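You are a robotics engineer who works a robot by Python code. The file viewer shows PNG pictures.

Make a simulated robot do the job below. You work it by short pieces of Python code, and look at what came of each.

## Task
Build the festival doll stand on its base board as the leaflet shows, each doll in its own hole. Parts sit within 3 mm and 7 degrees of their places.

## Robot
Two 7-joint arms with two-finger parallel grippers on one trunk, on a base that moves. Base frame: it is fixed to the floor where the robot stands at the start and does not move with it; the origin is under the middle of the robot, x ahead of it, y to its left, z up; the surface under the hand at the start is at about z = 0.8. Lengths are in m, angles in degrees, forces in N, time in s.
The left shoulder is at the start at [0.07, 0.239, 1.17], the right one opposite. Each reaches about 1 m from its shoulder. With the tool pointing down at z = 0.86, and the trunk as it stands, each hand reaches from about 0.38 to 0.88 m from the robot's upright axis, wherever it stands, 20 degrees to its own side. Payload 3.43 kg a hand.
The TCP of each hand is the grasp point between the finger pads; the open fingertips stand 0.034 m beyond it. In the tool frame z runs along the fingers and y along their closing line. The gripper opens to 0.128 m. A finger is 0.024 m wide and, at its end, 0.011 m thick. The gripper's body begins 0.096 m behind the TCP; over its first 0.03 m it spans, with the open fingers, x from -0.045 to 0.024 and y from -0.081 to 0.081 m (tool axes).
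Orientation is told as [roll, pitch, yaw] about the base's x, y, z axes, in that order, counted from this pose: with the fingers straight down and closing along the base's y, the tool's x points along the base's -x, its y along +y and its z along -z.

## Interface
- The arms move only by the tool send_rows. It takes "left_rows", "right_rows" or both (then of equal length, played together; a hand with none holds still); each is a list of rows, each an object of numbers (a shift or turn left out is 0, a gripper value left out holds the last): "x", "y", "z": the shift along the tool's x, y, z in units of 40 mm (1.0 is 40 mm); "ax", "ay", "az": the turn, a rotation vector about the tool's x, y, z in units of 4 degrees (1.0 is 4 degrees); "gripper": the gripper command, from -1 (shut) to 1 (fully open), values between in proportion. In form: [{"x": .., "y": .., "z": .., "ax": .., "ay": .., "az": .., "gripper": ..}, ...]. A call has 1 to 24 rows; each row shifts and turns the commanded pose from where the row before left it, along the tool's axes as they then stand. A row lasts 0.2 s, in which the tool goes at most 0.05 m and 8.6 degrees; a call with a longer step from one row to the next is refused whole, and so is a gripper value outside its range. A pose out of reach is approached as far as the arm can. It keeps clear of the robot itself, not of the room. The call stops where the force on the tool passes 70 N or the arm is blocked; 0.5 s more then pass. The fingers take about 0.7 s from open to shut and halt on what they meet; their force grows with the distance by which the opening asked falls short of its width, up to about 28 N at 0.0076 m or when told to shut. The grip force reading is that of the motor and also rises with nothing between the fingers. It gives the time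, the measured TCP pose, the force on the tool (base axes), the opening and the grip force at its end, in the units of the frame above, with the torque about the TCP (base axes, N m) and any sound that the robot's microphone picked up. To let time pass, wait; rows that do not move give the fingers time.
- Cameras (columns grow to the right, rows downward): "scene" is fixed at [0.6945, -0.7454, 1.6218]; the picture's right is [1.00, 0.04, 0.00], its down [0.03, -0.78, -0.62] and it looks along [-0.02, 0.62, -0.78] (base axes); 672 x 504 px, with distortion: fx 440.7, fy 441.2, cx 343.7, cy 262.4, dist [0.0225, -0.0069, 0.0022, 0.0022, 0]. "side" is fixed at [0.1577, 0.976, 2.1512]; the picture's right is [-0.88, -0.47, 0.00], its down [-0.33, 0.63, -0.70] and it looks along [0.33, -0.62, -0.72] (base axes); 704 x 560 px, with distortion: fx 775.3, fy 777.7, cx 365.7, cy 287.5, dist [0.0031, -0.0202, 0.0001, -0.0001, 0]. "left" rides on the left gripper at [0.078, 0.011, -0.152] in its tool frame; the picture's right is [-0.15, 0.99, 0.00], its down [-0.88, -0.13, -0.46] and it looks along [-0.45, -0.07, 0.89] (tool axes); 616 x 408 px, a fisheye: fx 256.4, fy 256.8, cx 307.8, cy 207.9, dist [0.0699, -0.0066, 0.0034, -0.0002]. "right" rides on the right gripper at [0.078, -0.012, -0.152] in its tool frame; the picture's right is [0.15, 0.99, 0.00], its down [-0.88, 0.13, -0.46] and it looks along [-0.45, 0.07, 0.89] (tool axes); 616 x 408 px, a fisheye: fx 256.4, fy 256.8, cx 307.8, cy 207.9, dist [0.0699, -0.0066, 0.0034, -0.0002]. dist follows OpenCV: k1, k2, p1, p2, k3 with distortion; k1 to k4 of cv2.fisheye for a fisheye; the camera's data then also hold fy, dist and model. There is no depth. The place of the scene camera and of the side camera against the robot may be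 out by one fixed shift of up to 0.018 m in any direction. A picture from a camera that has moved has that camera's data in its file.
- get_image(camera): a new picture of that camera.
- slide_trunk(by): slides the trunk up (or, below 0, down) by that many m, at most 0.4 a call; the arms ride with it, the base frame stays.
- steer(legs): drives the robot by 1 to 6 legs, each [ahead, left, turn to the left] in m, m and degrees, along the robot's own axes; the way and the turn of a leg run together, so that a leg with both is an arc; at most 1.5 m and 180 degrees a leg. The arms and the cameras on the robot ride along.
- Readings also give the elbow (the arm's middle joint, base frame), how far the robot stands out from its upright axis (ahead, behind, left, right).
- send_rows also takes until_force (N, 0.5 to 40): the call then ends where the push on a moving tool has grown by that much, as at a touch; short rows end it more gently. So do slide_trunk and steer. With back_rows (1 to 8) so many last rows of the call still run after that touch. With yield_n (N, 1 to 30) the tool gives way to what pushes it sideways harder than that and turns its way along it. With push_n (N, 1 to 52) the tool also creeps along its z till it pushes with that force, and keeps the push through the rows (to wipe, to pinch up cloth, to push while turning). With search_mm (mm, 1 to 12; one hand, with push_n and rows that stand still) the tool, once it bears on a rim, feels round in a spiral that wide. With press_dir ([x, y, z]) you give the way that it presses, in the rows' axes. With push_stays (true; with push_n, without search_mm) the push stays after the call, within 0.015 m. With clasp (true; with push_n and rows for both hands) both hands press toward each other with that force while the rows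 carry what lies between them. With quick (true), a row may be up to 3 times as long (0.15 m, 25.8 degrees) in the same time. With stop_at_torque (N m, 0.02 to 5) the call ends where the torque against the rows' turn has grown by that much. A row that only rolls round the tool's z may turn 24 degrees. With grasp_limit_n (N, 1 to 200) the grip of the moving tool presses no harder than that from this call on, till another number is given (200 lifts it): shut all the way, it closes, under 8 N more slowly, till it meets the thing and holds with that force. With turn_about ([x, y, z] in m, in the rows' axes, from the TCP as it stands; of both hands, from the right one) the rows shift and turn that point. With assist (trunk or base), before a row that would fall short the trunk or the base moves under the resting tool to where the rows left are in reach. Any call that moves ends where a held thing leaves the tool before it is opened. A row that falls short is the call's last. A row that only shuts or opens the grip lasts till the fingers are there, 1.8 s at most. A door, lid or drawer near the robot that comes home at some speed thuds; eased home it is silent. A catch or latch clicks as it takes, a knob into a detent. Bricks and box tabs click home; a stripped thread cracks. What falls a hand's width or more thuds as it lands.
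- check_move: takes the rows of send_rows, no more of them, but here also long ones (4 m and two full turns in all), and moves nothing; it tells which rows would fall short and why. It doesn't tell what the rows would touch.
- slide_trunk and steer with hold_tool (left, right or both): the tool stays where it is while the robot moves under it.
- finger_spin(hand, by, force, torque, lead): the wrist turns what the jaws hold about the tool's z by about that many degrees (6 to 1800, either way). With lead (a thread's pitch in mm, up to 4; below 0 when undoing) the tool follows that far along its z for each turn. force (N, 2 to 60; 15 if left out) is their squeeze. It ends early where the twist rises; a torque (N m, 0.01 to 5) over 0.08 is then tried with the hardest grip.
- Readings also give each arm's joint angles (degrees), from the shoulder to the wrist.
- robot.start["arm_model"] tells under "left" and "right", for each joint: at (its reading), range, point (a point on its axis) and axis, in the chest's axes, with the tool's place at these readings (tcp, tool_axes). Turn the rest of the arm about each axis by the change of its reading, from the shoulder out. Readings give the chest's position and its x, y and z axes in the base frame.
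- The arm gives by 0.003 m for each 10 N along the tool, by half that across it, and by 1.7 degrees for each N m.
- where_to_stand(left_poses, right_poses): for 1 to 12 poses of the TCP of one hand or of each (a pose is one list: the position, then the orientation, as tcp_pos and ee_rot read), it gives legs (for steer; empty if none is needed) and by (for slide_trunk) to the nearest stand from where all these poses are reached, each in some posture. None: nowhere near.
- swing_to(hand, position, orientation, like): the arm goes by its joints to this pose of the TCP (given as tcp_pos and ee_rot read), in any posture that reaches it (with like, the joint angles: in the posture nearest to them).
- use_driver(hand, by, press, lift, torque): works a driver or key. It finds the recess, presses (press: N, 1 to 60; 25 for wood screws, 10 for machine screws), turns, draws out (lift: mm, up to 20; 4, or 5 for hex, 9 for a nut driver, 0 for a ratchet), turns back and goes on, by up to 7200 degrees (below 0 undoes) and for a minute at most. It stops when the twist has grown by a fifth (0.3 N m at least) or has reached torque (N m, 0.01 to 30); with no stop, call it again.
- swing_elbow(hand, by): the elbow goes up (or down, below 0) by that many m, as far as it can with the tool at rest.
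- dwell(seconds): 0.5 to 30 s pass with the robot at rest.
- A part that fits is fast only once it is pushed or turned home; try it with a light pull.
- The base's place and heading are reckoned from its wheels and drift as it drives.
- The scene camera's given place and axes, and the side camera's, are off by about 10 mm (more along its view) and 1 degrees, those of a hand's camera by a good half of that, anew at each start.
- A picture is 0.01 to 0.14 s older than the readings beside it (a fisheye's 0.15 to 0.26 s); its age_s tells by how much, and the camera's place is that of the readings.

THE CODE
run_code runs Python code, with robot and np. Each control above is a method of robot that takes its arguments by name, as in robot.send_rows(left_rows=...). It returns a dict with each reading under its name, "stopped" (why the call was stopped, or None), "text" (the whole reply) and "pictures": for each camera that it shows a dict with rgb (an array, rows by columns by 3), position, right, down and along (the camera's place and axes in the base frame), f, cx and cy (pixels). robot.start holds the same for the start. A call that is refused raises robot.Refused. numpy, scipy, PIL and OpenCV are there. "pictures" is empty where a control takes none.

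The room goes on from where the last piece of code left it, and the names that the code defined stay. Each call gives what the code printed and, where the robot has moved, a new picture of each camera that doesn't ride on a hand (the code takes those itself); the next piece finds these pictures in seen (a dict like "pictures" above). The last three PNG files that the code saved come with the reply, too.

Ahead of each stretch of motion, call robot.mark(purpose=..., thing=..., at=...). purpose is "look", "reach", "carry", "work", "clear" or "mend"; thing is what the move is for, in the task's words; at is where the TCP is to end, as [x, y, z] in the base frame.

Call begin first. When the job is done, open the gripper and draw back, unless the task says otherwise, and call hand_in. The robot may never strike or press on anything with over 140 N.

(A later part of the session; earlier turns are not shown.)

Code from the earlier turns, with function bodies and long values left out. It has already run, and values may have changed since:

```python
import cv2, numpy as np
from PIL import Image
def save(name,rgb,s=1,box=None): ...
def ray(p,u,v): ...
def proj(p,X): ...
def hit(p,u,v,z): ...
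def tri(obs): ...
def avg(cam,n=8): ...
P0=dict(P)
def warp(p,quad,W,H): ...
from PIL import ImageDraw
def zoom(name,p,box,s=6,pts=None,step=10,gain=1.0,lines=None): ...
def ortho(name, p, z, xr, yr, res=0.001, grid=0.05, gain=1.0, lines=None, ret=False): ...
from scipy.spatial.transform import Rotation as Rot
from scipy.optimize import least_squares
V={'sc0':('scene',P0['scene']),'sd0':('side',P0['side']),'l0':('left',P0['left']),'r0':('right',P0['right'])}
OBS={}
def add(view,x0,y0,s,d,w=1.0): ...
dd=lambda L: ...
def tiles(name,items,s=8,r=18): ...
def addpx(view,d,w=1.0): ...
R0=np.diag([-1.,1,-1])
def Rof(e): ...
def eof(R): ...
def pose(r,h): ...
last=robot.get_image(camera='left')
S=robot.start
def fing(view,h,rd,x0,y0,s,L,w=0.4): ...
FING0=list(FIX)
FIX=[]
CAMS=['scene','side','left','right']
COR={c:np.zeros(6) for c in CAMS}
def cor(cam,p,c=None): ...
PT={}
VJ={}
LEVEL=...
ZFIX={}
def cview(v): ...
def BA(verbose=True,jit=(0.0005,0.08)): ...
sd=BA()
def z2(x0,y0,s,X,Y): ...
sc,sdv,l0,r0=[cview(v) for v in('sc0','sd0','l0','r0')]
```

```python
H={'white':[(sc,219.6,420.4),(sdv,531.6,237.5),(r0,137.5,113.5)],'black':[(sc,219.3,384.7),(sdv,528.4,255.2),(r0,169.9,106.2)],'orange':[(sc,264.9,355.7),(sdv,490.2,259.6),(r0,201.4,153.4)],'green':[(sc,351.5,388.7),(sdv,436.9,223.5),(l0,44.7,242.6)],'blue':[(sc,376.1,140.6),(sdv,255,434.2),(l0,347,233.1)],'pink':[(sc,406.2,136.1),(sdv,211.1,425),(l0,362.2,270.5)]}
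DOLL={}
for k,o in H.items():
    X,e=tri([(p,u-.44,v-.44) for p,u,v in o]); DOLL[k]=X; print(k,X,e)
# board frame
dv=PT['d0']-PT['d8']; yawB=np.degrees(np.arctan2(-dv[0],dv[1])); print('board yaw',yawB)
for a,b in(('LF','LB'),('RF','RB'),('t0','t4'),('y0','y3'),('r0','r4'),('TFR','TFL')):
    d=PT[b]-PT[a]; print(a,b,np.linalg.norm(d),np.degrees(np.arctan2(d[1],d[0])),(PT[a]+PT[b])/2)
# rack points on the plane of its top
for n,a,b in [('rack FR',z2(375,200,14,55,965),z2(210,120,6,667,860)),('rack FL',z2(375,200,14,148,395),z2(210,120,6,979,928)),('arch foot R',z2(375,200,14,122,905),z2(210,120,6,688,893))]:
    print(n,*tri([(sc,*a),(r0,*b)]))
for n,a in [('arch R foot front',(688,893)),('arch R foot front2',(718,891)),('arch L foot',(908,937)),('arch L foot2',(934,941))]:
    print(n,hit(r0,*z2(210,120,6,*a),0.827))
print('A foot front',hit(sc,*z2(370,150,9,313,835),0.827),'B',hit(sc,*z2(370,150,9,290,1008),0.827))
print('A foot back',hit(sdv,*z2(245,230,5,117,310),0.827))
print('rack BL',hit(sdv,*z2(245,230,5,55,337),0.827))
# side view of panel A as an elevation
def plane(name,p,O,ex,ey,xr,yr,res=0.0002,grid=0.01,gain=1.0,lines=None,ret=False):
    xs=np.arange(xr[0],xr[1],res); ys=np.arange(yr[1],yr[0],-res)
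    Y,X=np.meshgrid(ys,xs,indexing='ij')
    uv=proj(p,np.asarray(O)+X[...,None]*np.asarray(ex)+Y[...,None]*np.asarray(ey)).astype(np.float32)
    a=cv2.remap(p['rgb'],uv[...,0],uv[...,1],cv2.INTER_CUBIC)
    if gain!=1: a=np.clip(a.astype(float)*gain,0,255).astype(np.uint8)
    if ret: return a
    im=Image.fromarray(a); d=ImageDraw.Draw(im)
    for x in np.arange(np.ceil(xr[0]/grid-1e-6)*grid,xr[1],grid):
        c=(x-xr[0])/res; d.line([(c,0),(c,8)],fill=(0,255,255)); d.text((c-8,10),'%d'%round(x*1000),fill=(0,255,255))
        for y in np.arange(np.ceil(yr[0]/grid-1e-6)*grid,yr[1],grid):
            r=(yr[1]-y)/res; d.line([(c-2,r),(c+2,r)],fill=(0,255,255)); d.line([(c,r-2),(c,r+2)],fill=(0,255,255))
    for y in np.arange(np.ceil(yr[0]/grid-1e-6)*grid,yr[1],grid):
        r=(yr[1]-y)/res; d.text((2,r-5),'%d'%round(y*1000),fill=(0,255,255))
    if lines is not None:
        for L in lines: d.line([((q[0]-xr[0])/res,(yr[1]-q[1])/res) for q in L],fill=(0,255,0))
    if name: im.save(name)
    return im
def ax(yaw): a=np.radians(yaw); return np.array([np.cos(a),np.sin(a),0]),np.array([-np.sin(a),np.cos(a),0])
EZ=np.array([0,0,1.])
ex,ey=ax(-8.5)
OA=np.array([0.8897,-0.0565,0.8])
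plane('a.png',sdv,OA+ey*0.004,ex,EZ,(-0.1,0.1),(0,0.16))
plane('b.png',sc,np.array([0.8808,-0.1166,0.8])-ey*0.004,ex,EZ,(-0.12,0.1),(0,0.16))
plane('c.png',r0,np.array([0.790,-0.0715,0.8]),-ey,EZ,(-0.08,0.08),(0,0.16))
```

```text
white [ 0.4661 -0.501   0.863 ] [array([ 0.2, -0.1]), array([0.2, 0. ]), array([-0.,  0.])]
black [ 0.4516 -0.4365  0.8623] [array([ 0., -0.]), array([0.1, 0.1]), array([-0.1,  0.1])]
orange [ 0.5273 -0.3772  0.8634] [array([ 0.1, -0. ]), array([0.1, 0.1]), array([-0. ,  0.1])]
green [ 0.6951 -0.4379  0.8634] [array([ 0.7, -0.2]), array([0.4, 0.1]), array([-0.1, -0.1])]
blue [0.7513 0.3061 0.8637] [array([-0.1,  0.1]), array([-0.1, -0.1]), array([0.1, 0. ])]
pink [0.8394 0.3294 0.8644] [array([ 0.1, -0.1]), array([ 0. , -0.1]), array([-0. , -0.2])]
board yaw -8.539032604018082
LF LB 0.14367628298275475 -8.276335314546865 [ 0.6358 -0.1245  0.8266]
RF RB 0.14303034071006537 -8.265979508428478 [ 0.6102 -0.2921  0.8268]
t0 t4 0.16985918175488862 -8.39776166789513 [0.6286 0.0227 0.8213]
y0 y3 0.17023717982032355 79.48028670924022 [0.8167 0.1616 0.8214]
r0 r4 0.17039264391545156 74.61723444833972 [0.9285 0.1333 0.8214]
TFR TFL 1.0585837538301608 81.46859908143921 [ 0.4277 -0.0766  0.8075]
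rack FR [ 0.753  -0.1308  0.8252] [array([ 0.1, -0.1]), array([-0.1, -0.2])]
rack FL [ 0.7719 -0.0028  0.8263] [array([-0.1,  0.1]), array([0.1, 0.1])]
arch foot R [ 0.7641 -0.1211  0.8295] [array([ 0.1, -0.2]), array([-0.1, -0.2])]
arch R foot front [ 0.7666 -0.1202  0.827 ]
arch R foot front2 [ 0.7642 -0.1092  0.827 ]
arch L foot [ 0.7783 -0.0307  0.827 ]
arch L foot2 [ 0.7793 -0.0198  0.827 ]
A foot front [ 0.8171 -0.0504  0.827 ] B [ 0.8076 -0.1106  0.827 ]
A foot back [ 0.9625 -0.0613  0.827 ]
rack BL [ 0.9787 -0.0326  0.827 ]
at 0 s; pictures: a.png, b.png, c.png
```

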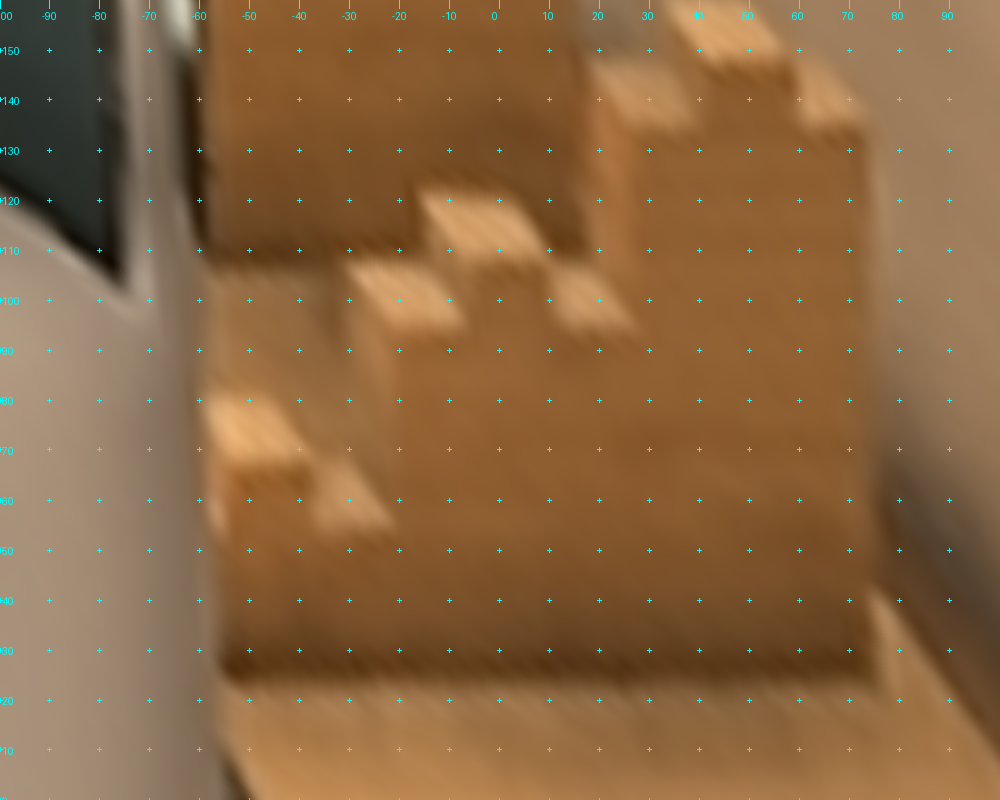

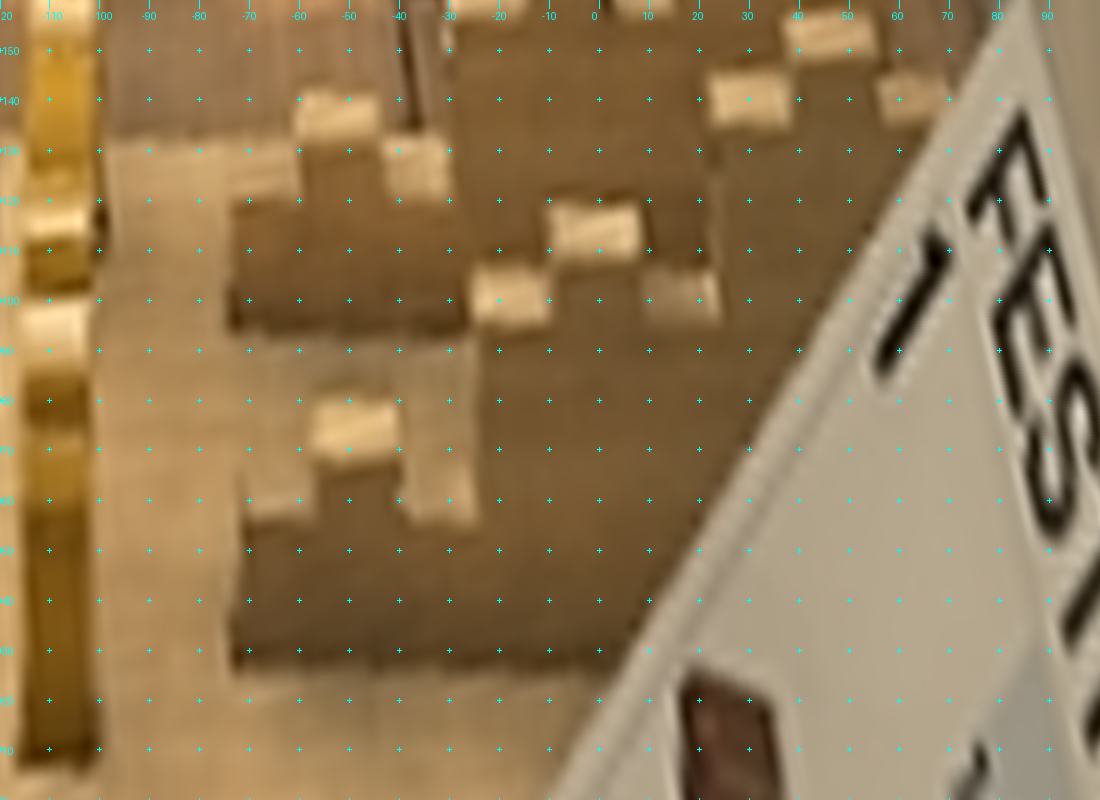

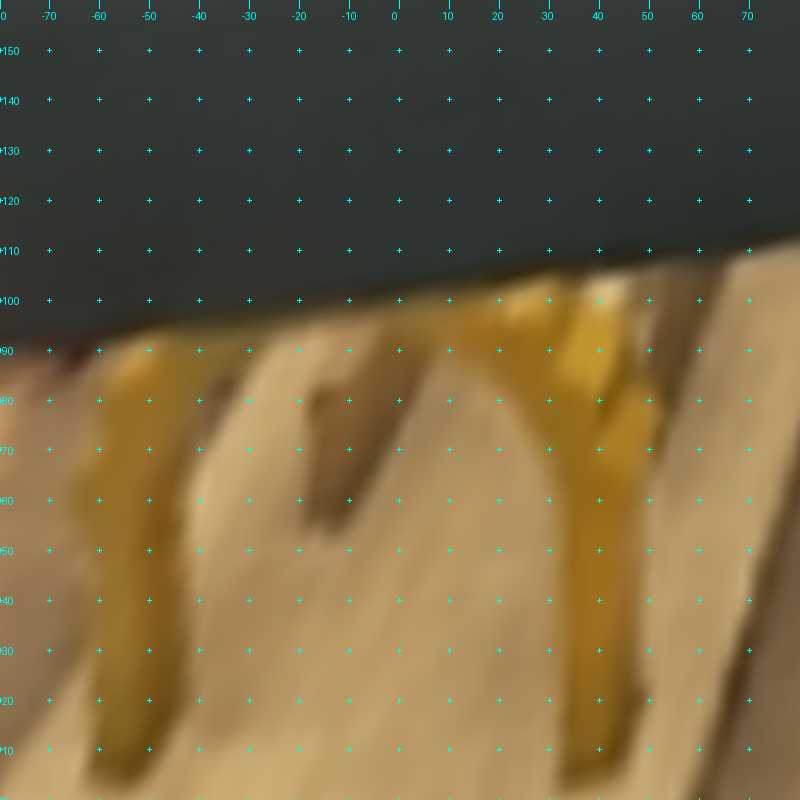

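```python
print('leaf TL',tri([(sc,485,231),(sdv,316,173)]),'BL',tri([(sc,388,301),(sdv,368.5,282),(r0,282.7,262)]),'TR',tri([(sc,494.5,499),(sdv,419,96)]))
print('prow',tri([(sc,359,116),(sdv,249,476)]))
YB=-8.45; ex,ey=ax(YB)
C0=(PT['LF']+PT['LB']+PT['RF']+PT['RB'])/4; print(C0)
def B(u,v,z): return np.array([*(C0+u*ex+v*ey)[:2],z])
Lp=[[0.9285,0.133,0.845,0,0,74.6],[0.817,0.162,0.845,0,0,79.5],[0.839,0.329,0.86,0,0,0],[0.751,0.306,0.86,0,0,0],[*B(-0.048,0,0.89),0,0,81.5],[*B(0,-0.026,0.95),0,0,-8.5],[*B(0.048,0,1.02),0,0,81.5]]
Rp=[[0.905,-0.059,0.89,0,0,-8.5],[0.896,-0.119,0.98,0,0,-8.5],[0.4516,-0.4365,0.86,0,0,-8.5],[0.466,-0.501,0.86,0,0,-8.5],[*B(-0.048,0,0.91),0,0,-8.5],[*B(0.048,0,1.05),0,0,-8.5]]
print(robot.where_to_stand(left_poses=Lp,right_poses=Rp)['text'])
AM=S['arm_model']
def FK(h,q):
    m=AM[h]; T=np.eye(4); pts=[]
    for i in range(7):
        a=np.array(m['axis'][i]); a/=np.linalg.norm(a); p=np.array(m['point'][i])
        pts.append(T[:3,:3]@p+T[:3,3])
        R=Rot.from_rotvec(a*np.radians(q[i]-m['at'][i])).as_matrix()
        A=np.eye(4); A[:3,:3]=R; A[:3,3]=p-R@p; T=T@A
    return T[:3,:3]@np.array(m['tcp'])+T[:3,3],T[:3,:3]@np.array(m['tool_axes']).T,np.array(pts)
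def IK(h,t,R,chest,q0):
    rg=np.array(AM[h]['range'])
    def f(q):
        a,b,_=FK(h,q); return np.r_[(a+chest-t)*1000,Rot.from_matrix(b@R.T).as_rotvec()*300,(q-q0)*0.01]
    s=least_squares(f,np.clip(q0,rg[:,0]+1.1,rg[:,1]-1.1),bounds=(rg[:,0]+1,rg[:,1]-1))
    return s.x,np.linalg.norm(s.fun[:6]),FK(h,s.x)[2][3]+chest
for dx in(0.14,0.17):
    ch=np.array([0.0044+dx,0,1.169])
    for h,Ps in(('left',Lp+[[0.9285,0.133,0.845,0,0,-105.4],[*B(-0.048,0,0.89),0,0,-98.5],[0.6286,0.0227,0.845,0,0,-8.4]]),('right',Rp+[[0.6286,0.0227,0.845,0,0,-8.4],[*B(0.048,0,0.98),0,0,81.5],[*B(0.048,0,0.98),0,0,-98.5],[0.777,-0.07,0.94,0,0,81.5],[0.777,-0.07,0.94,0,0,-98.5]])):
        for p in Ps:
            q,e,el=IK(h,np.array(p[:3]),Rof(p[3:]),ch,np.array(AM[h]['at'])); print(dx,h,np.round(p,2),np.round(q),'%.1f'%e,np.round(el,2))
```

```text
leaf TL (array([ 0.92  , -0.2374,  1.0728]), [array([ 0.9, -0.4]), array([0.6, 0.4])]) BL (array([ 0.7725, -0.214 ,  0.8141]), [array([-0.1,  0.1]), array([0., 0.]), array([0.1, 0.1])]) TR (array([ 0.8575, -0.6504,  1.0674]), [array([-0.6,  0.1]), array([-0.2, -0.1])])
prow (array([0.7015, 0.3976, 0.8819]), [array([-0.4,  0.2]), array([-0.6, -0.3])])
[ 0.623  -0.2083  0.8267]
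legs: [[0.3, -0.075, 0.0]]
by: 0.2
0.14 left [ 0.93  0.13  0.84  0.    0.   74.6 ] [  77.   11.  -74.   45. -108.   91.  -73.] 0.0 [0.63 0.29 1.09]
0.14 left [ 0.82  0.16  0.84  0.    0.   79.5 ] [  69.   26.  -68.   83. -110.   99.  -49.] 0.0 [0.58 0.4  1.04]
0.14 left [0.84 0.33 0.86 0.   0.   0.  ] [  74.   41.  -73.   77. -103.   93. -145.] 0.0 [0.54 0.49 1.08]
0.14 left [0.75 0.31 0.86 0.   0.   0.  ] [  70.   48.  -72.   99. -103.   95. -132.] 0.0 [0.5  0.54 1.07]
0.14 left [ 0.58 -0.2   0.89  0.    0.   81.5 ] [  64.  -13.  -71.   94. -116.  114.   -2.] 0.0 [0.58 0.11 1.  ]
0.14 left [ 0.62 -0.23  0.95  0.    0.   -8.5 ] [  82.  -15.  -78.   81. -100.  103.  -94.] 0.0 [0.61 0.1  1.12]
0.14 left [ 0.67 -0.22  1.02  0.    0.   81.5 ] [ 86. -14. -71.  74. -99. 108. -12.] 0.0 [0.62 0.1  1.16]
0.14 left [   0.93    0.13    0.84    0.      0.   -105.4 ] [ 109.   13. -146.   96. -117.   32. -171.] 177.4 [0.62 0.32 1.28]
0.14 left [  0.58  -0.2    0.89   0.     0.   -98.5 ] [  92.  -10.  -99.   96.  -90.   81. -171.] 11.2 [0.62 0.13 1.18]
0.14 left [ 0.63  0.02  0.84  0.    0.   -8.4 ] [  68.   20.  -77.  114. -108.  102.  -99.] 0.0 [0.6  0.35 1.02]
0.14 right [ 0.9  -0.06  0.89  0.    0.   -8.5 ] [  83.    8.  -83.   51.  -99.   91. -129.] 0.0 [ 0.64 -0.26  1.13]
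0.14 right [ 0.9  -0.12  0.98  0.    0.   -8.5 ] [  89.   16.  -79.   59.  -96.   99. -128.] 0.0 [ 0.63 -0.32  1.17]
0.14 right [ 0.45 -0.44  0.86  0.    0.   -8.5 ] [  70.   93.  -87.  142. -103.   79. -121.] 0.0 [ 0.22 -0.67  1.17]
0.14 right [ 0.47 -0.5   0.86  0.    0.   -8.5 ] [  73.   98.  -89.  133.  -99.   77. -135.] 0.0 [ 0.18 -0.67  1.18]
0.14 right [ 0.58 -0.2   0.91  0.    0.   -8.5 ] [ 71.  46. -71. 134. -96. 102. -86.] 0.0 [ 0.52 -0.53  1.08]
0.14 right [ 0.67 -0.22  1.05  0.    0.   -8.5 ] [ 86.  42. -66. 114. -83. 111. -99.] 0.0 [ 0.55 -0.51  1.16]
0.14 right [ 0.63  0.02  0.84  0.    0.   -8.4 ] [  71.   14.  -82.  109. -106.   99.  -79.] 0.0 [ 0.61 -0.31  1.04]
0.14 right [ 0.67 -0.22  0.98  0.    0.   81.5 ] [  88.   42.  -79.  125.  -90.  102. -171.] 65.4 [ 0.55 -0.5   1.16]
0.14 right [  0.67  -0.22   0.98   0.     0.   -98.5 ] [ 80.  44. -69. 117. -90. 106. -10.] 0.0 [ 0.54 -0.51  1.12]
0.14 right [ 0.78 -0.07  0.94  0.    0.   81.5 ] [ 103.   21. -108.  104.  -90.   74. -171.] 76.2 [ 0.61 -0.37  1.25]
0.14 right [  0.78  -0.07   0.94   0.     0.   -98.5 ] [  79.   20.  -73.   90. -100.  103.  -15.] 0.0 [ 0.62 -0.36  1.1 ]
0.17 left [ 0.93  0.13  0.84  0.    0.   74.6 ] [  75.   15.  -72.   58. -109.   93.  -66.] 0.0 [0.65 0.32 1.07]
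0.17 left [ 0.82  0.16  0.84  0.    0.   79.5 ] [  67.   29.  -67.   90. -110.  101.  -45.] 0.0 [0.6  0.42 1.03]
0.17 left [0.84 0.33 0.86 0.   0.   0.  ] [  72.   44.  -73.   85. -103.   94. -141.] 0.0 [0.56 0.51 1.08]
0.17 left [0.75 0.31 0.86 0.   0.   0.  ] [  69.   51.  -72.  105. -102.   95. -128.] 0.0 [0.52 0.55 1.07]
0.17 left [ 0.58 -0.2   0.89  0.    0.   81.5 ] [  64.  -13.  -73.   98. -114.  114.    4.] 0.0 [0.61 0.11 1.  ]
0.17 left [ 0.62 -0.23  0.95  0.    0.   -8.5 ] [  81.  -15.  -78.   86. -100.  103.  -89.] 0.0 [0.64 0.1  1.11]
0.17 left [ 0.67 -0.22  1.02  0.    0.   81.5 ] [ 86. -14. -71.  80. -98. 109.  -7.] 0.0 [0.65 0.11 1.15]
0.17 left [   0.93    0.13    0.84    0.      0.   -105.4 ] [ 110.   13. -146.  100. -115.   33. -171.] 164.6 [0.64 0.32 1.29]
0.17 left [  0.58  -0.2    0.89   0.     0.   -98.5 ] [  78.  -11.  -86.   98. -101.   98. -171.] 0.0 [0.65 0.13 1.08]
0.17 left [ 0.63  0.02  0.84  0.    0.   -8.4 ] [  66.   20.  -78.  119. -108.  104.  -94.] 0.0 [0.62 0.35 1.01]
0.17 right [ 0.9  -0.06  0.89  0.    0.   -8.5 ] [  82.   12.  -82.   62. -100.   92. -122.] 0.0 [ 0.66 -0.29  1.12]
0.17 right [ 0.9  -0.12  0.98  0.    0.   -8.5 ] [  88.   19.  -78.   69.  -96.  100. -122.] 0.0 [ 0.65 -0.35  1.16]
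0.17 right [ 0.45 -0.44  0.86  0.    0.   -8.5 ] [ 109.   98. -124.  143. -102.   83. -126.] 14.5 [ 0.21 -0.67  1.14]
0.17 right [ 0.47 -0.5   0.86  0.    0.   -8.5 ] [  74.  102.  -92.  137. -101.   76. -136.] 0.0 [ 0.18 -0.67  1.18]
0.17 right [ 0.58 -0.2   0.91  0.    0.   -8.5 ] [ 70.  47. -71. 139. -95. 103. -82.] 0.0 [ 0.54 -0.53  1.07]
0.17 right [ 0.67 -0.22  1.05  0.    0.   -8.5 ] [ 86.  44. -65. 120. -81. 111. -94.] 0.0 [ 0.57 -0.51  1.16]
0.17 right [ 0.63  0.02  0.84  0.    0.   -8.4 ] [  70.   14.  -82.  114. -107.  100.  -74.] 0.0 [ 0.64 -0.31  1.03]
0.17 right [ 0.67 -0.22  0.98  0.    0.   81.5 ] [  75.   40.  -62.  128.  -90.  114. -171.] 49.2 [ 0.58 -0.49  1.1 ]
0.17 right [  0.67  -0.22   0.98   0.     0.   -98.5 ] [ 80.  45. -69. 122. -88. 105.  -6.] 0.0 [ 0.56 -0.52  1.13]
0.17 right [ 0.78 -0.07  0.94  0.    0.   81.5 ] [ 100.   23. -104.  107.  -90.   79. -171.] 60.7 [ 0.64 -0.38  1.24]
0.17 right [  0.78  -0.07   0.94   0.     0.   -98.5 ] [  78.   22.  -72.   96. -100.  105.  -10.] 0.0 [ 0.64 -0.37  1.1 ]
at 0 s; pictures: scene, side
```

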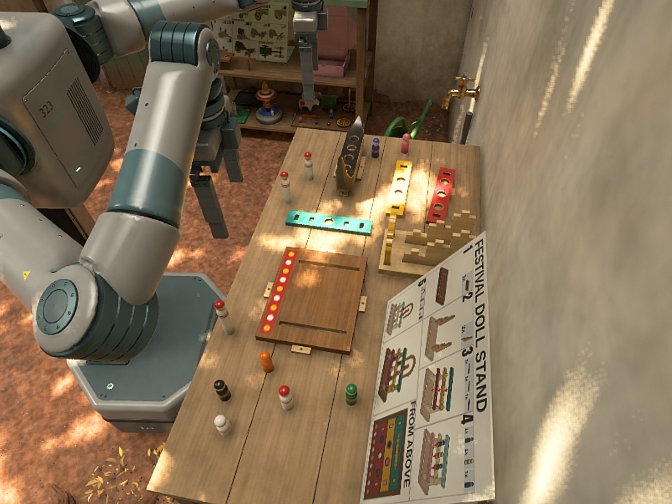

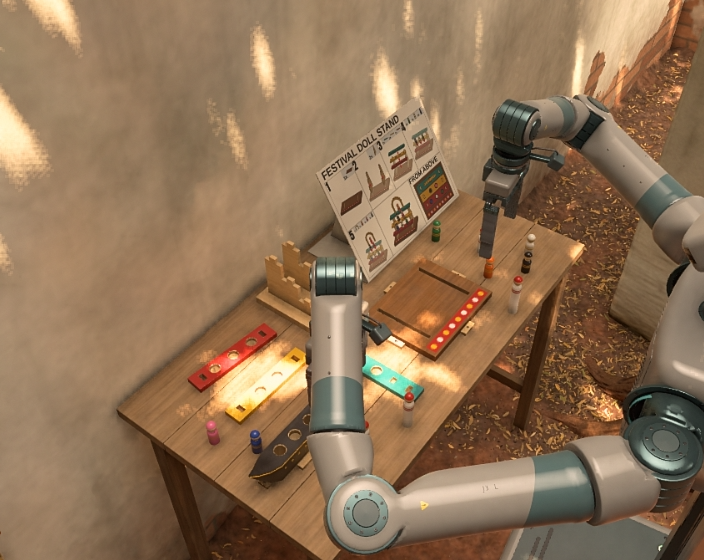

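```python
CMD={h:pose(S,h) for h in('left','right')}
def row(t0,R0_,t1,R1):
    d=R0_.T@(t1-t0)/0.04; w=np.degrees(Rot.from_matrix(R0_.T@R1).as_rotvec())/4
    return dict(x=float(d[0]),y=float(d[1]),z=float(d[2]),ax=float(w[0]),ay=float(w[1]),az=float(w[2]))
def chk(h,poses,base=(0,0,0),dz=0):
    Rb=Rot.from_euler('z',base[2],degrees=True).as_matrix()
    t,R=CMD[h]; rows=[]
    for p in poses:
        t1=Rb.T@(np.array(p[:3])-[base[0],base[1],dz]); R1=Rb.T@Rof(p[3:])
        rows.append(row(t,R,t1,R1)); t,R=t1,R1
    return robot.check_move(**{h+'_rows':rows})['text']
for base in[(0.15,0,0),(0.16,-0.08,0)]:
    print(base)
    print(chk('left',[[0.9285,0.133,0.95,0,0,74.6],Lp[0],[0.85,0.13,1.0,0,0,74.6],[*B(-0.048,0,1.0),0,0,81.5],Lp[4],[*B(0,0,1.0),0,0,81.5],[*B(0,0,0.93),0,0,81.5]],base))
    print(chk('left',[Lp[2],[0.8,0.3,1.05,0,0,0],[*B(0,-0.026,1.05),0,0,-8.5],Lp[5],[*B(-0.048,0.052,0.91),0,0,-8.5]],base))
    print(chk('right',[[0.905,-0.059,1.02,0,0,-8.5]]+Rp[:2]+[[*B(0,0,1.0),0,0,-8.5]]+Rp[2:],base))
```

```text
(0.15, 0, 0)
left hand would fall short: row 4, 5, 6, 7 (row 4: the arm would meet the other arm; short by 0.141 m and 3.0 degrees; the last pose is in reach with the trunk moved by 0.15 m; with assist the robot looks for a place from which the rows are in reach)
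left hand would fall short: row 3, 4, 5 (row 3: the arm would meet the other arm; short by 0.139 m and 2.0 degrees; the last pose is in reach with the trunk moved by 0.1 m; with assist the robot looks for a place from which the rows are in reach)
right hand would fall short: row 5 (row 5: joint 4 at its end (1 is at the shoulder); short by 0.08 m and 0.0 degrees; another posture of the arm reaches the last pose; with assist the robot looks for a place from which the rows are in reach)
(0.16, -0.08, 0)
left hand would fall short: row 6, 7 (row 6: the arm would meet the other arm; short by 0.105 m and 0.0 degrees; the last pose is in reach with the trunk moved by 0.15 m; with assist the robot looks for a place from which the rows are in reach)
left hand would fall short: row 3, 4, 5 (row 3: the arm would meet the other arm; short by 0.06 m and 1.0 degrees; another posture of the arm reaches the last pose; with assist the robot looks for a place from which the rows are in reach)
right hand would fall short: row 5, 6, 7 (row 5: joint 4 at its end (1 is at the shoulder); short by 0.169 m and 0.0 degrees; another posture of the arm reaches the last pose; with assist the robot looks for a place from which the rows are in reach)
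at 0 s; pictures: scene, side
```

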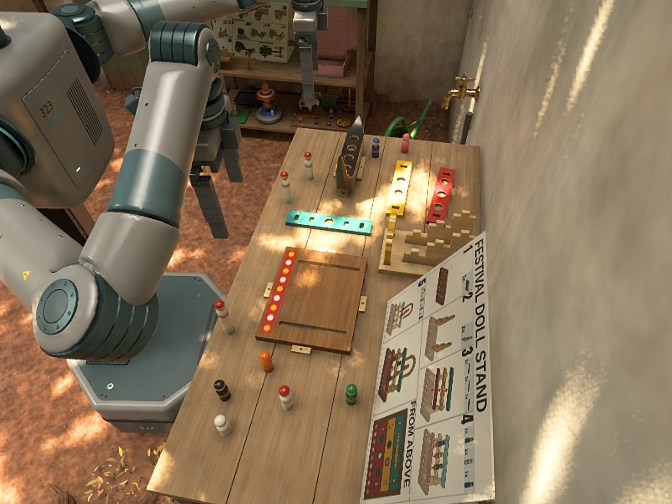

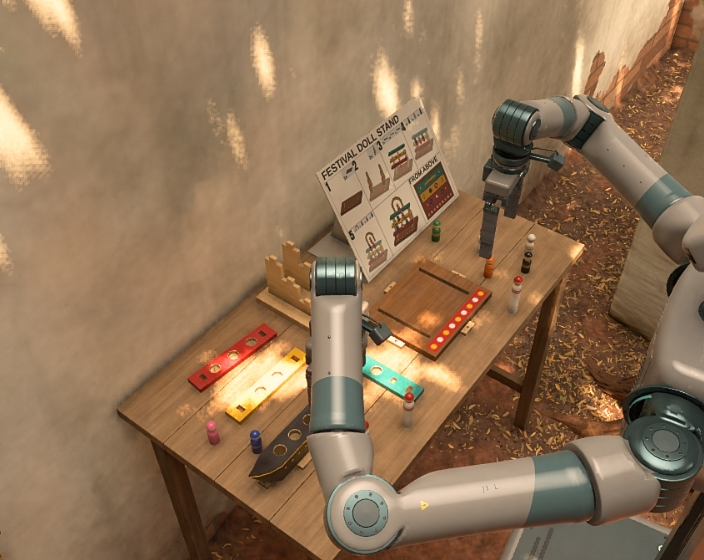

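```python
Lq=np.array([[0.9285,0.133,0.845],[0.9285,0.133,0.95],[0.839,0.329,0.86],B(-0.048,0,0.89),B(0,-0.026,0.95),[0.6286,0.0227,0.845]])
Rq=np.array([[0.900,-0.058,0.89],[0.891,-0.118,0.89],[0.891,-0.118,1.02],[0.4516,-0.4365,0.86],[0.4516,-0.4365,0.98],[0.466,-0.501,0.86],[0.5273,-0.3772,0.96],B(-0.048,0,0.91),B(-0.048,0,1.0),B(-0.048,-0.052,1.0)])
for j4 in(10,30,45,60,130,135,140,144):
    q=np.array(AM['right']['at']); q[3]=j4; pts=FK('right',q)[2]; print(j4,np.linalg.norm(pts[5]-pts[1]).round(3),end='; ')
best=[]
for dx in np.arange(0.1,0.25,0.01):
  for dy in np.arange(-0.1,0.11,0.02):
    for yw in(-15,-10,-5,0,5):
      for dz in(0,0.05,0.1,0.15):
        Rb=Rot.from_euler('z',yw,degrees=True).as_matrix(); o=np.array([dx,dy,1.17+dz])
        d=np.r_[np.linalg.norm(Lq+[0,0,0.236]-(o+Rb@[0.07,0.239,0]),axis=1),np.linalg.norm(Rq+[0,0,0.236]-(o+Rb@[0.07,-0.239,0]),axis=1)]
        best.append((min(0.745-d.max(),d.min()-0.32),dx,dy,yw,dz,d.min(),d.max()))
best.sort(reverse=True)
print()
for b in best[:12]: print(np.round(b,3))
for b in [b for b in best if abs(b[2])<0.03][:8]: print(np.round(b,3))
```

```text
10 0.768; 30 0.756; 45 0.733; 60 0.697; 130 0.391; 135 0.363; 140 0.334; 144 0.311; 
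[  0.045   0.18    0.1   -10.      0.      0.373   0.7  ]
[  0.044   0.21    0.1   -15.      0.      0.364   0.692]
[  0.044   0.21    0.1   -15.      0.05    0.364   0.697]
[  0.043   0.2     0.1   -15.      0.      0.374   0.702]
[  0.043   0.19    0.1   -10.      0.      0.363   0.69 ]
[  0.042   0.18    0.08  -10.      0.      0.366   0.703]
[  0.042   0.19    0.1   -10.      0.05    0.362   0.695]
[ 0.042  0.17   0.1   -5.     0.     0.362  0.703]
[  0.042   0.19    0.1   -10.      0.1     0.364   0.703]
[  0.041   0.2     0.08  -15.      0.      0.366   0.704]
[  0.04    0.18    0.1   -10.      0.05    0.372   0.705]
[  0.04    0.21    0.1   -15.      0.1     0.365   0.705]
[ 0.013  0.14   0.02  -5.     0.     0.341  0.732]
[ 0.013  0.15   0.02  -5.     0.     0.333  0.722]
[  0.013   0.19    0.02  -15.      0.      0.333   0.726]
[  0.012   0.17    0.02  -10.      0.      0.332   0.724]
[ 0.012  0.17   0.02  -5.     0.15   0.332  0.727]
[  0.011   0.16    0.02  -10.      0.      0.34    0.734]
[  0.011   0.21    0.02  -15.      0.15    0.331   0.731]
[  0.011   0.19    0.02  -10.      0.15    0.331   0.73 ]
at 0 s; pictures: none, as the robot has not moved
```

```python
def chk2(Lposes,Rposes,base=(0,0,0),dz=0):
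    Rb=Rot.from_euler('z',base[2],degrees=True).as_matrix(); out={}
    for h,poses in(('left',Lposes),('right',Rposes)):
        t,R=CMD[h]; rows=[]
        for p in poses:
            if p is None: t1,R1=t,R
            else: t1=Rb.T@(np.array(p[:3])-[base[0],base[1],dz]); R1=Rb.T@Rof(p[3:])
            rows.append(row(t,R,t1,R1)); t,R=t1,R1
        out[h+'_rows']=rows
    return robot.check_move(**out)['text']
park=[0.62,-0.5,1.05,0,0,-8.5]
for base,dz in[((0.18,0.06,-8.5),0.05),((0.18,0.06,-8.5),0.1)]:
    print(base,dz)
    L=[[0.9285,0.133,0.95,0,0,74.6],Lp[0],[0.85,0.13,1.0,0,0,74.6],[*B(-0.048,0,1.0),0,0,81.5],Lp[4],[*B(0,0,1.0),0,0,81.5],[*B(0,0,0.93),0,0,81.5],[*B(0,0,1.03),0,0,81.5],[0.6286,0.0227,0.95,0,0,-8.4],[0.6286,0.0227,0.845,0,0,-8.4]]
    print(chk2(L,[park]*len(L),base,dz))
    L=[Lp[2],[0.8,0.3,1.05,0,0,0],[*B(0,-0.026,1.05),0,0,-8.5],Lp[5],[*B(-0.048,0.052,0.91),0,0,-8.5],[*B(0.048,0,1.1),0,0,81.5]]
    print(chk2(L,[park]*len(L),base,dz))
    Rr=[[0.905,-0.059,1.02,0,0,-8.5]]+Rp[:2]+[[*B(0,0,1.0),0,0,-8.5],[*B(0.015,-0.085,0.89),0,0,-8.5],[0.4516,-0.4365,1.0,0,0,-8.5]]+Rp[2:]
    print(chk2([None]*len(Rr),Rr,base,dz))
t,R=pose(S,'right')
def box(t,R,xr,yr,zr):
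    c=np.array([[x,y,z] for x in xr for y in yr for z in zr])@R.T+t
    return [c[[i,j]] for i in range(8) for j in range(i+1,8) if bin(i^j).count('1')==1]
Ls=box(t,R,(-0.045,0.024),(-0.081,0.081),(-0.126,-0.096))+box(t,R,(-0.012,0.012),(0.064,0.075),(0,0.034))+box(t,R,(-0.012,0.012),(-0.064,-0.075),(0,0.034))
zoom('a.png',sc,(150,40,280,250),5,lines=[proj(sc,L) for L in Ls],gain=1.5)
zoom('b.png',sdv,(450,90,600,270),5,lines=[proj(sdv,L) for L in Ls],gain=1.5)
t,R=pose(S,'left')
Ls=box(t,R,(-0.045,0.024),(-0.081,0.081),(-0.126,-0.096))+box(t,R,(-0.012,0.012),(0.064,0.075),(0,0.034))+box(t,R,(-0.012,0.012),(-0.064,-0.075),(0,0.034))
zoom('c.png',sc,(270,0,350,120),8,lines=[proj(sc,L) for L in Ls],gain=1.5)
```

```text
(0.18, 0.06, -8.5) 0.05
every row is in reach
every row is in reach
every row is in reach
(0.18, 0.06, -8.5) 0.1
every row is in reach
every row is in reach
every row is in reach
at 0 s; pictures: scene, side, a.png, b.png, c.png
```

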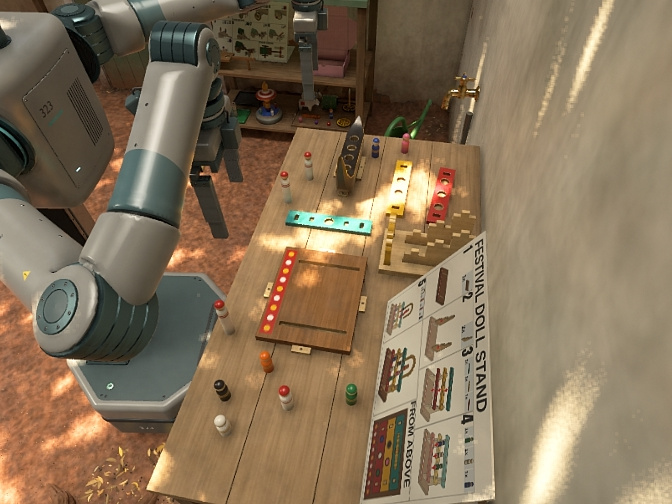

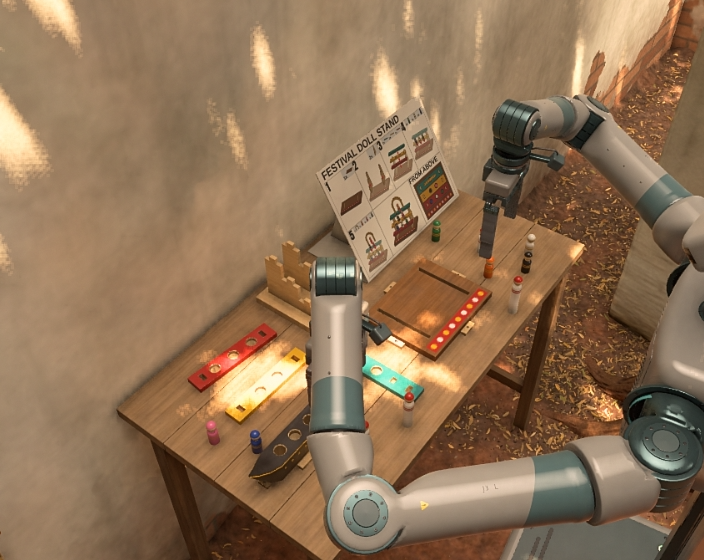

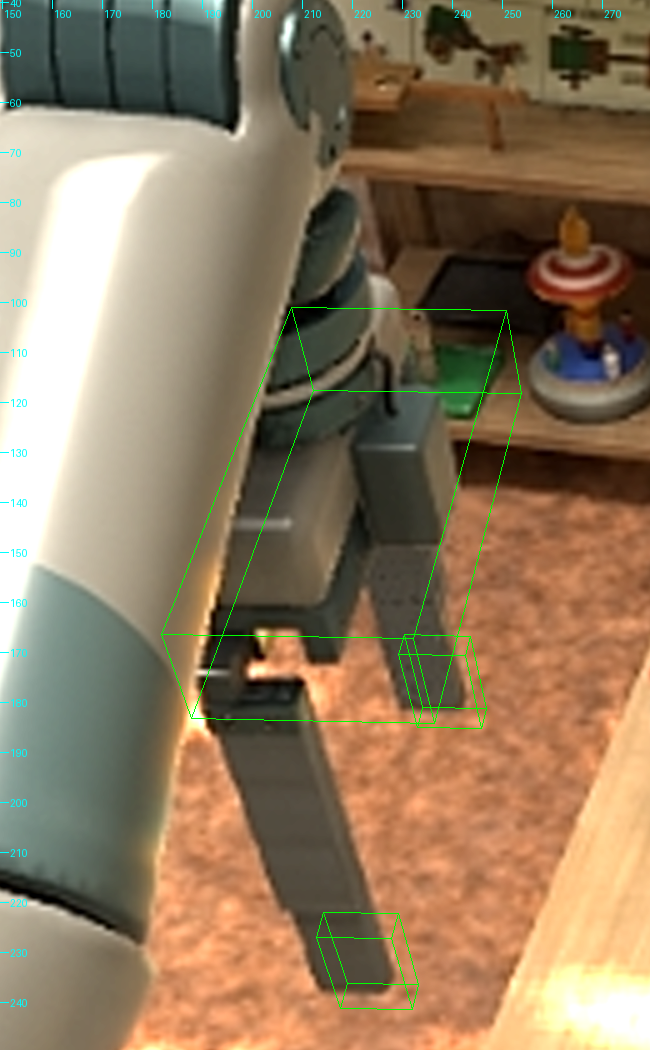

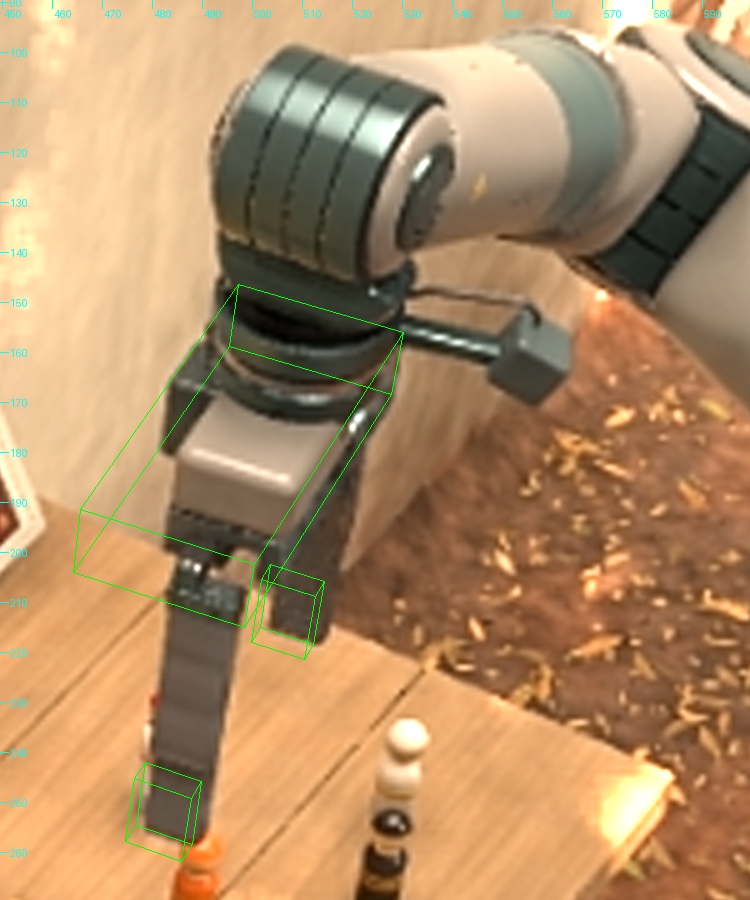

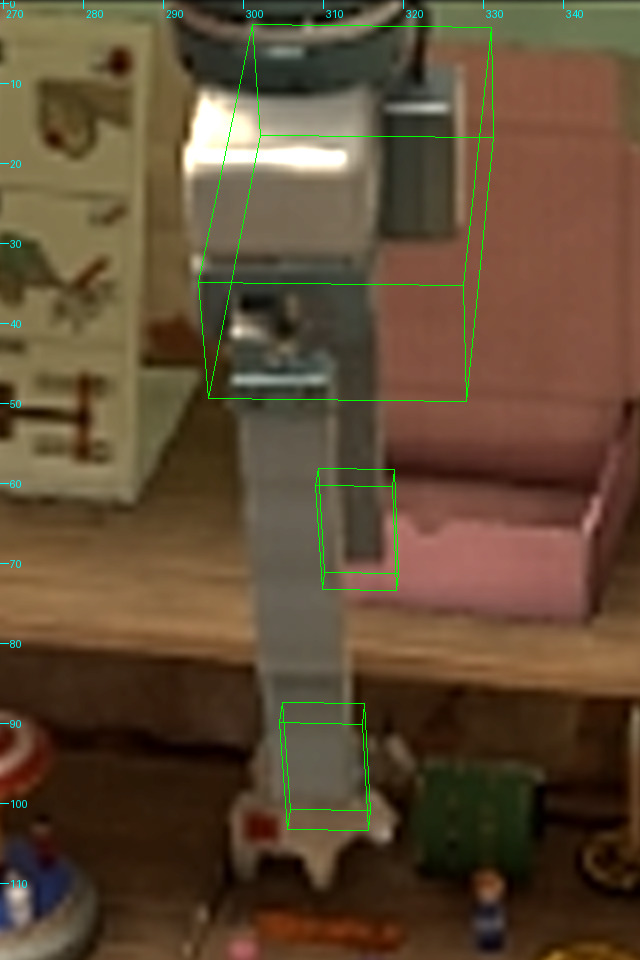

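```python
FIX=list(FING0)
def fx(view,h,rd,box_,L,w=0.3):
    t,R=pose(rd,h)
    for X,px in L: FIX.append((view,t+R@np.array(X),*z2(*box_,*px),w))
fx('sc0','right',S,(150,40,5),[((0.012,-0.075,0.034),(320,994)),((-0.012,-0.075,0.034),(394,991)),((0.012,0.064,0.034),(400,709)),((-0.012,0.064,0.034),(463,706))])
fx('sd0','right',S,(450,90,5),[((-0.012,0.075,0.034),(140,830)),((0.012,0.075,0.034),(203,846)),((-0.012,-0.064,0.034),(272,628)),((0.012,-0.064,0.034),(326,644))])
fx('sc0','left',S,(270,0,8),[((-0.012,0.064,0.034),(386,561))])
sd=BA()
for v,X,u,vv,w in FIX: print(v,proj(cview(v),X)-[u,vv])
for k in('TFL','d4','t2','r2','sF'): print(k,PT[k],sd[k])
```

```text
scene [  2.3  11.7 -11.8] [0.15 0.11 0.26] +- [2.2 1.9 2.3] [0.11 0.12 0.11]
side [ 1.   1.9 18.7] [ 0.31 -0.01 -0.34] +- [4.2 4.5 2.7] [0.15 0.14 0.1 ]
left [-0.5 -2.5 15.1] [-0.   -0.08 -0.27] +- [0.7 0.8 0.9] [0.15 0.13 0.11]
right [ 0.9  1.3 11.4] [ 0.36  0.73 -0.03] +- [0.7 0.8 0.9] [0.15 0.13 0.13]
sc0 31 rms 0.21 worst RB 0.64  
sd0 29 rms 0.23 worst RB 0.77  
l0 28 rms 0.15 worst LF 0.49 [-0.  -0.   0.1] [-0.   -0.   -0.01]
r0 21 rms 0.18 worst LF 0.53 [0.  0.  0.1] [ 0.01  0.02 -0.  ]
l0 [ 0.1127 -0.4808]
l0 [ 1.5809 -1.0662]
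l0 [-0.5694 -0.4312]
l0 [-0.5243  1.8436]
r0 [ 0.062  -0.4948]
r0 [0.096  0.6478]
r0 [-0.3276 -1.1364]
r0 [-1.0511  1.5286]
sc0 [-0.6316 -1.5831]
sc0 [-0.8574 -0.6769]
sc0 [-0.4216 -1.0057]
sc0 [-0.0085 -0.1508]
sd0 [ 0.2891 -0.339 ]
sd0 [-1.0016  0.3834]
sd0 [-0.9833  0.0003]
sd0 [-0.9553  0.3187]
sc0 [-0.3496 -0.8427]
TFL [0.5104 0.4431 0.7974] [0.001  0.0012 0.0013]
d4 [ 0.5353 -0.1956  0.8166] [0.0007 0.0006 0.001 ]
t2 [0.6333 0.0217 0.8107] [0.0008 0.0007 0.001 ]
r2 [0.9319 0.1321 0.8107] [0.0014 0.001  0.0011]
sF [ 0.5085 -0.1913  0.8081] [0.0007 0.0006 0.0011]
at 0 s; pictures: none, as the robot has not moved
```

```python
def brief(r):
    print('stopped:',r['stopped'],'t',r.get('time'))
    for h in('left','right'):
        if h+'_tcp_pos' in r: print(h,r[h+'_tcp_pos'],r[h+'_ee_rot'],'F',r[h+'_wrist_force'],'T',r[h+'_torque'],'gap',r[h+'_finger_gap'],r[h+'_finger_force'],'elb',r[h+'_elbow'],'q',r[h+'_joint angles'])
robot.mark(purpose='reach',thing='side panel',at=[0.90,-0.06,0.88])
r=robot.steer(legs=[[0.176,0.07,-8.5]]); print(r['text'])
if not r['stopped']:
    r=robot.slide_trunk(by=0.08,hold_tool='both'); print(r['text'])
RD=r
```

```text
time: 2.1
left_tcp_pos: [0.7993, 0.2305, 1.0821]
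left_ee_rot: [0.0, 0.3, -8.2]
left_wrist_force: [-0.7, 0.7, 0.3]
left_torque: [-0.01, 0.0, 0.01]
left_finger_gap: 0.128
left_finger_force: 0.1
left_joint angles: [88.6, 43.0, -63.3, 102.8, -85.1, 115.3, -119.4]
left_elbow: [0.6535, 0.5031, 1.1757]
right_tcp_pos: [0.625, -0.2194, 1.1184]
right_ee_rot: [0.0, 0.1, -8.5]
right_wrist_force: [-0.7, 0.4, -0.4]
right_torque: [-0.02, -0.02, -0.02]
right_finger_gap: 0.128
right_finger_force: 0.0
right_joint angles: [93.2, 41.7, -61.1, 120.0, -71.2, 115.2, -96.9]
right_elbow: [0.5098, -0.5005, 1.2026]
trunk travel left (down, up): [-0.65, 0.29]
robot x, y, heading: [0.1811, 0.0579, -8.3]
stands out: [0.642, 0.299, 0.595, 0.585]
chest position: [0.1866, 0.0559, 1.1689]
chest axes: [[0.9894, -0.1451, -0.0049], [0.1451, 0.9894, -0.0003], [0.0049, -0.0004, 1.0]]
time: 4.0
left_tcp_pos: [0.7973, 0.231, 1.082]
left_ee_rot: [0.0, 0.3, -8.2]
left_wrist_force: [0.7, 0.4, -0.5]
left_torque: [-0.03, 0.0, -0.01]
left_finger_gap: 0.128
left_finger_force: 0.0
left_joint angles: [80.7, 44.9, -65.5, 106.4, -91.5, 109.0, -120.2]
left_elbow: [0.6407, 0.5149, 1.2149]
right_tcp_pos: [0.6252, -0.2205, 1.117]
right_ee_rot: [-0.1, 0.1, -8.4]
right_wrist_force: [0.1, 0.2, 0.2]
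right_torque: [0.03, 0.0, 0.0]
right_finger_gap: 0.128
right_finger_force: 0.1
right_joint angles: [84.4, 43.9, -64.1, 125.1, -80.4, 110.3, -98.0]
right_elbow: [0.5015, -0.5115, 1.2345]
trunk travel left (down, up): [-0.73, 0.21]
robot x, y, heading: [0.1811, 0.0579, -8.3]
stands out: [0.64, 0.299, 0.604, 0.596]
chest position: [0.1854, 0.0557, 1.2514]
chest axes: [[0.9894, -0.145, -0.004], [0.145, 0.9894, -0.0001], [0.004, -0.0005, 1.0]]
at 4 s; pictures: scene, side
```

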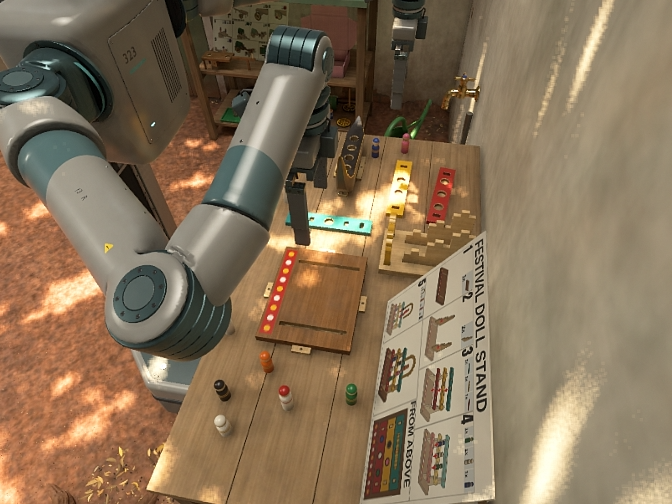

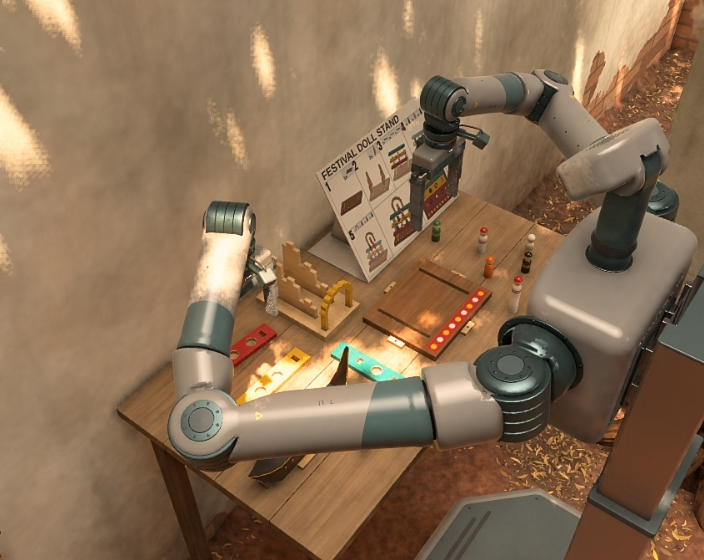

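```python
def snap(name,cam,n=4):
    p=avg(cam,n); V[name]=(cam,p); return p
for n,c in(('l1','left'),('r1','right'),('sd1','side')): snap(n,c)
for h,v in(('left','l1'),('right','r1')):
    t,R=pose(RD,h); p=V[v][1]
    print(h,R.T@(p['position']-t),R.T@p['right'],R.T@p['down'],R.T@p['along'])
allp=np.array([PT[k] for k in PT])
zoom('a.png',V['l1'][1],(0,0,616,408),2.4,pts=proj(cview('l1'),allp),step=50)
zoom('b.png',V['r1'][1],(0,0,616,408),2.4,pts=proj(cview('r1'),allp),step=50)
zoom('c.png',V['sd1'][1],(245,230,425,410),7)
```

```text
left [ 0.0768  0.0134 -0.1538] [-0.1485  0.9889 -0.0025] [-0.8791 -0.1331 -0.4576] [-0.4529 -0.0656  0.8891]
right [ 0.0775 -0.0112 -0.153 ] [ 0.1479  0.989  -0.0003] [-0.8807  0.1315 -0.455 ] [-0.4499  0.0676  0.8905]
at 4 s; pictures: a.png, b.png, c.png
```

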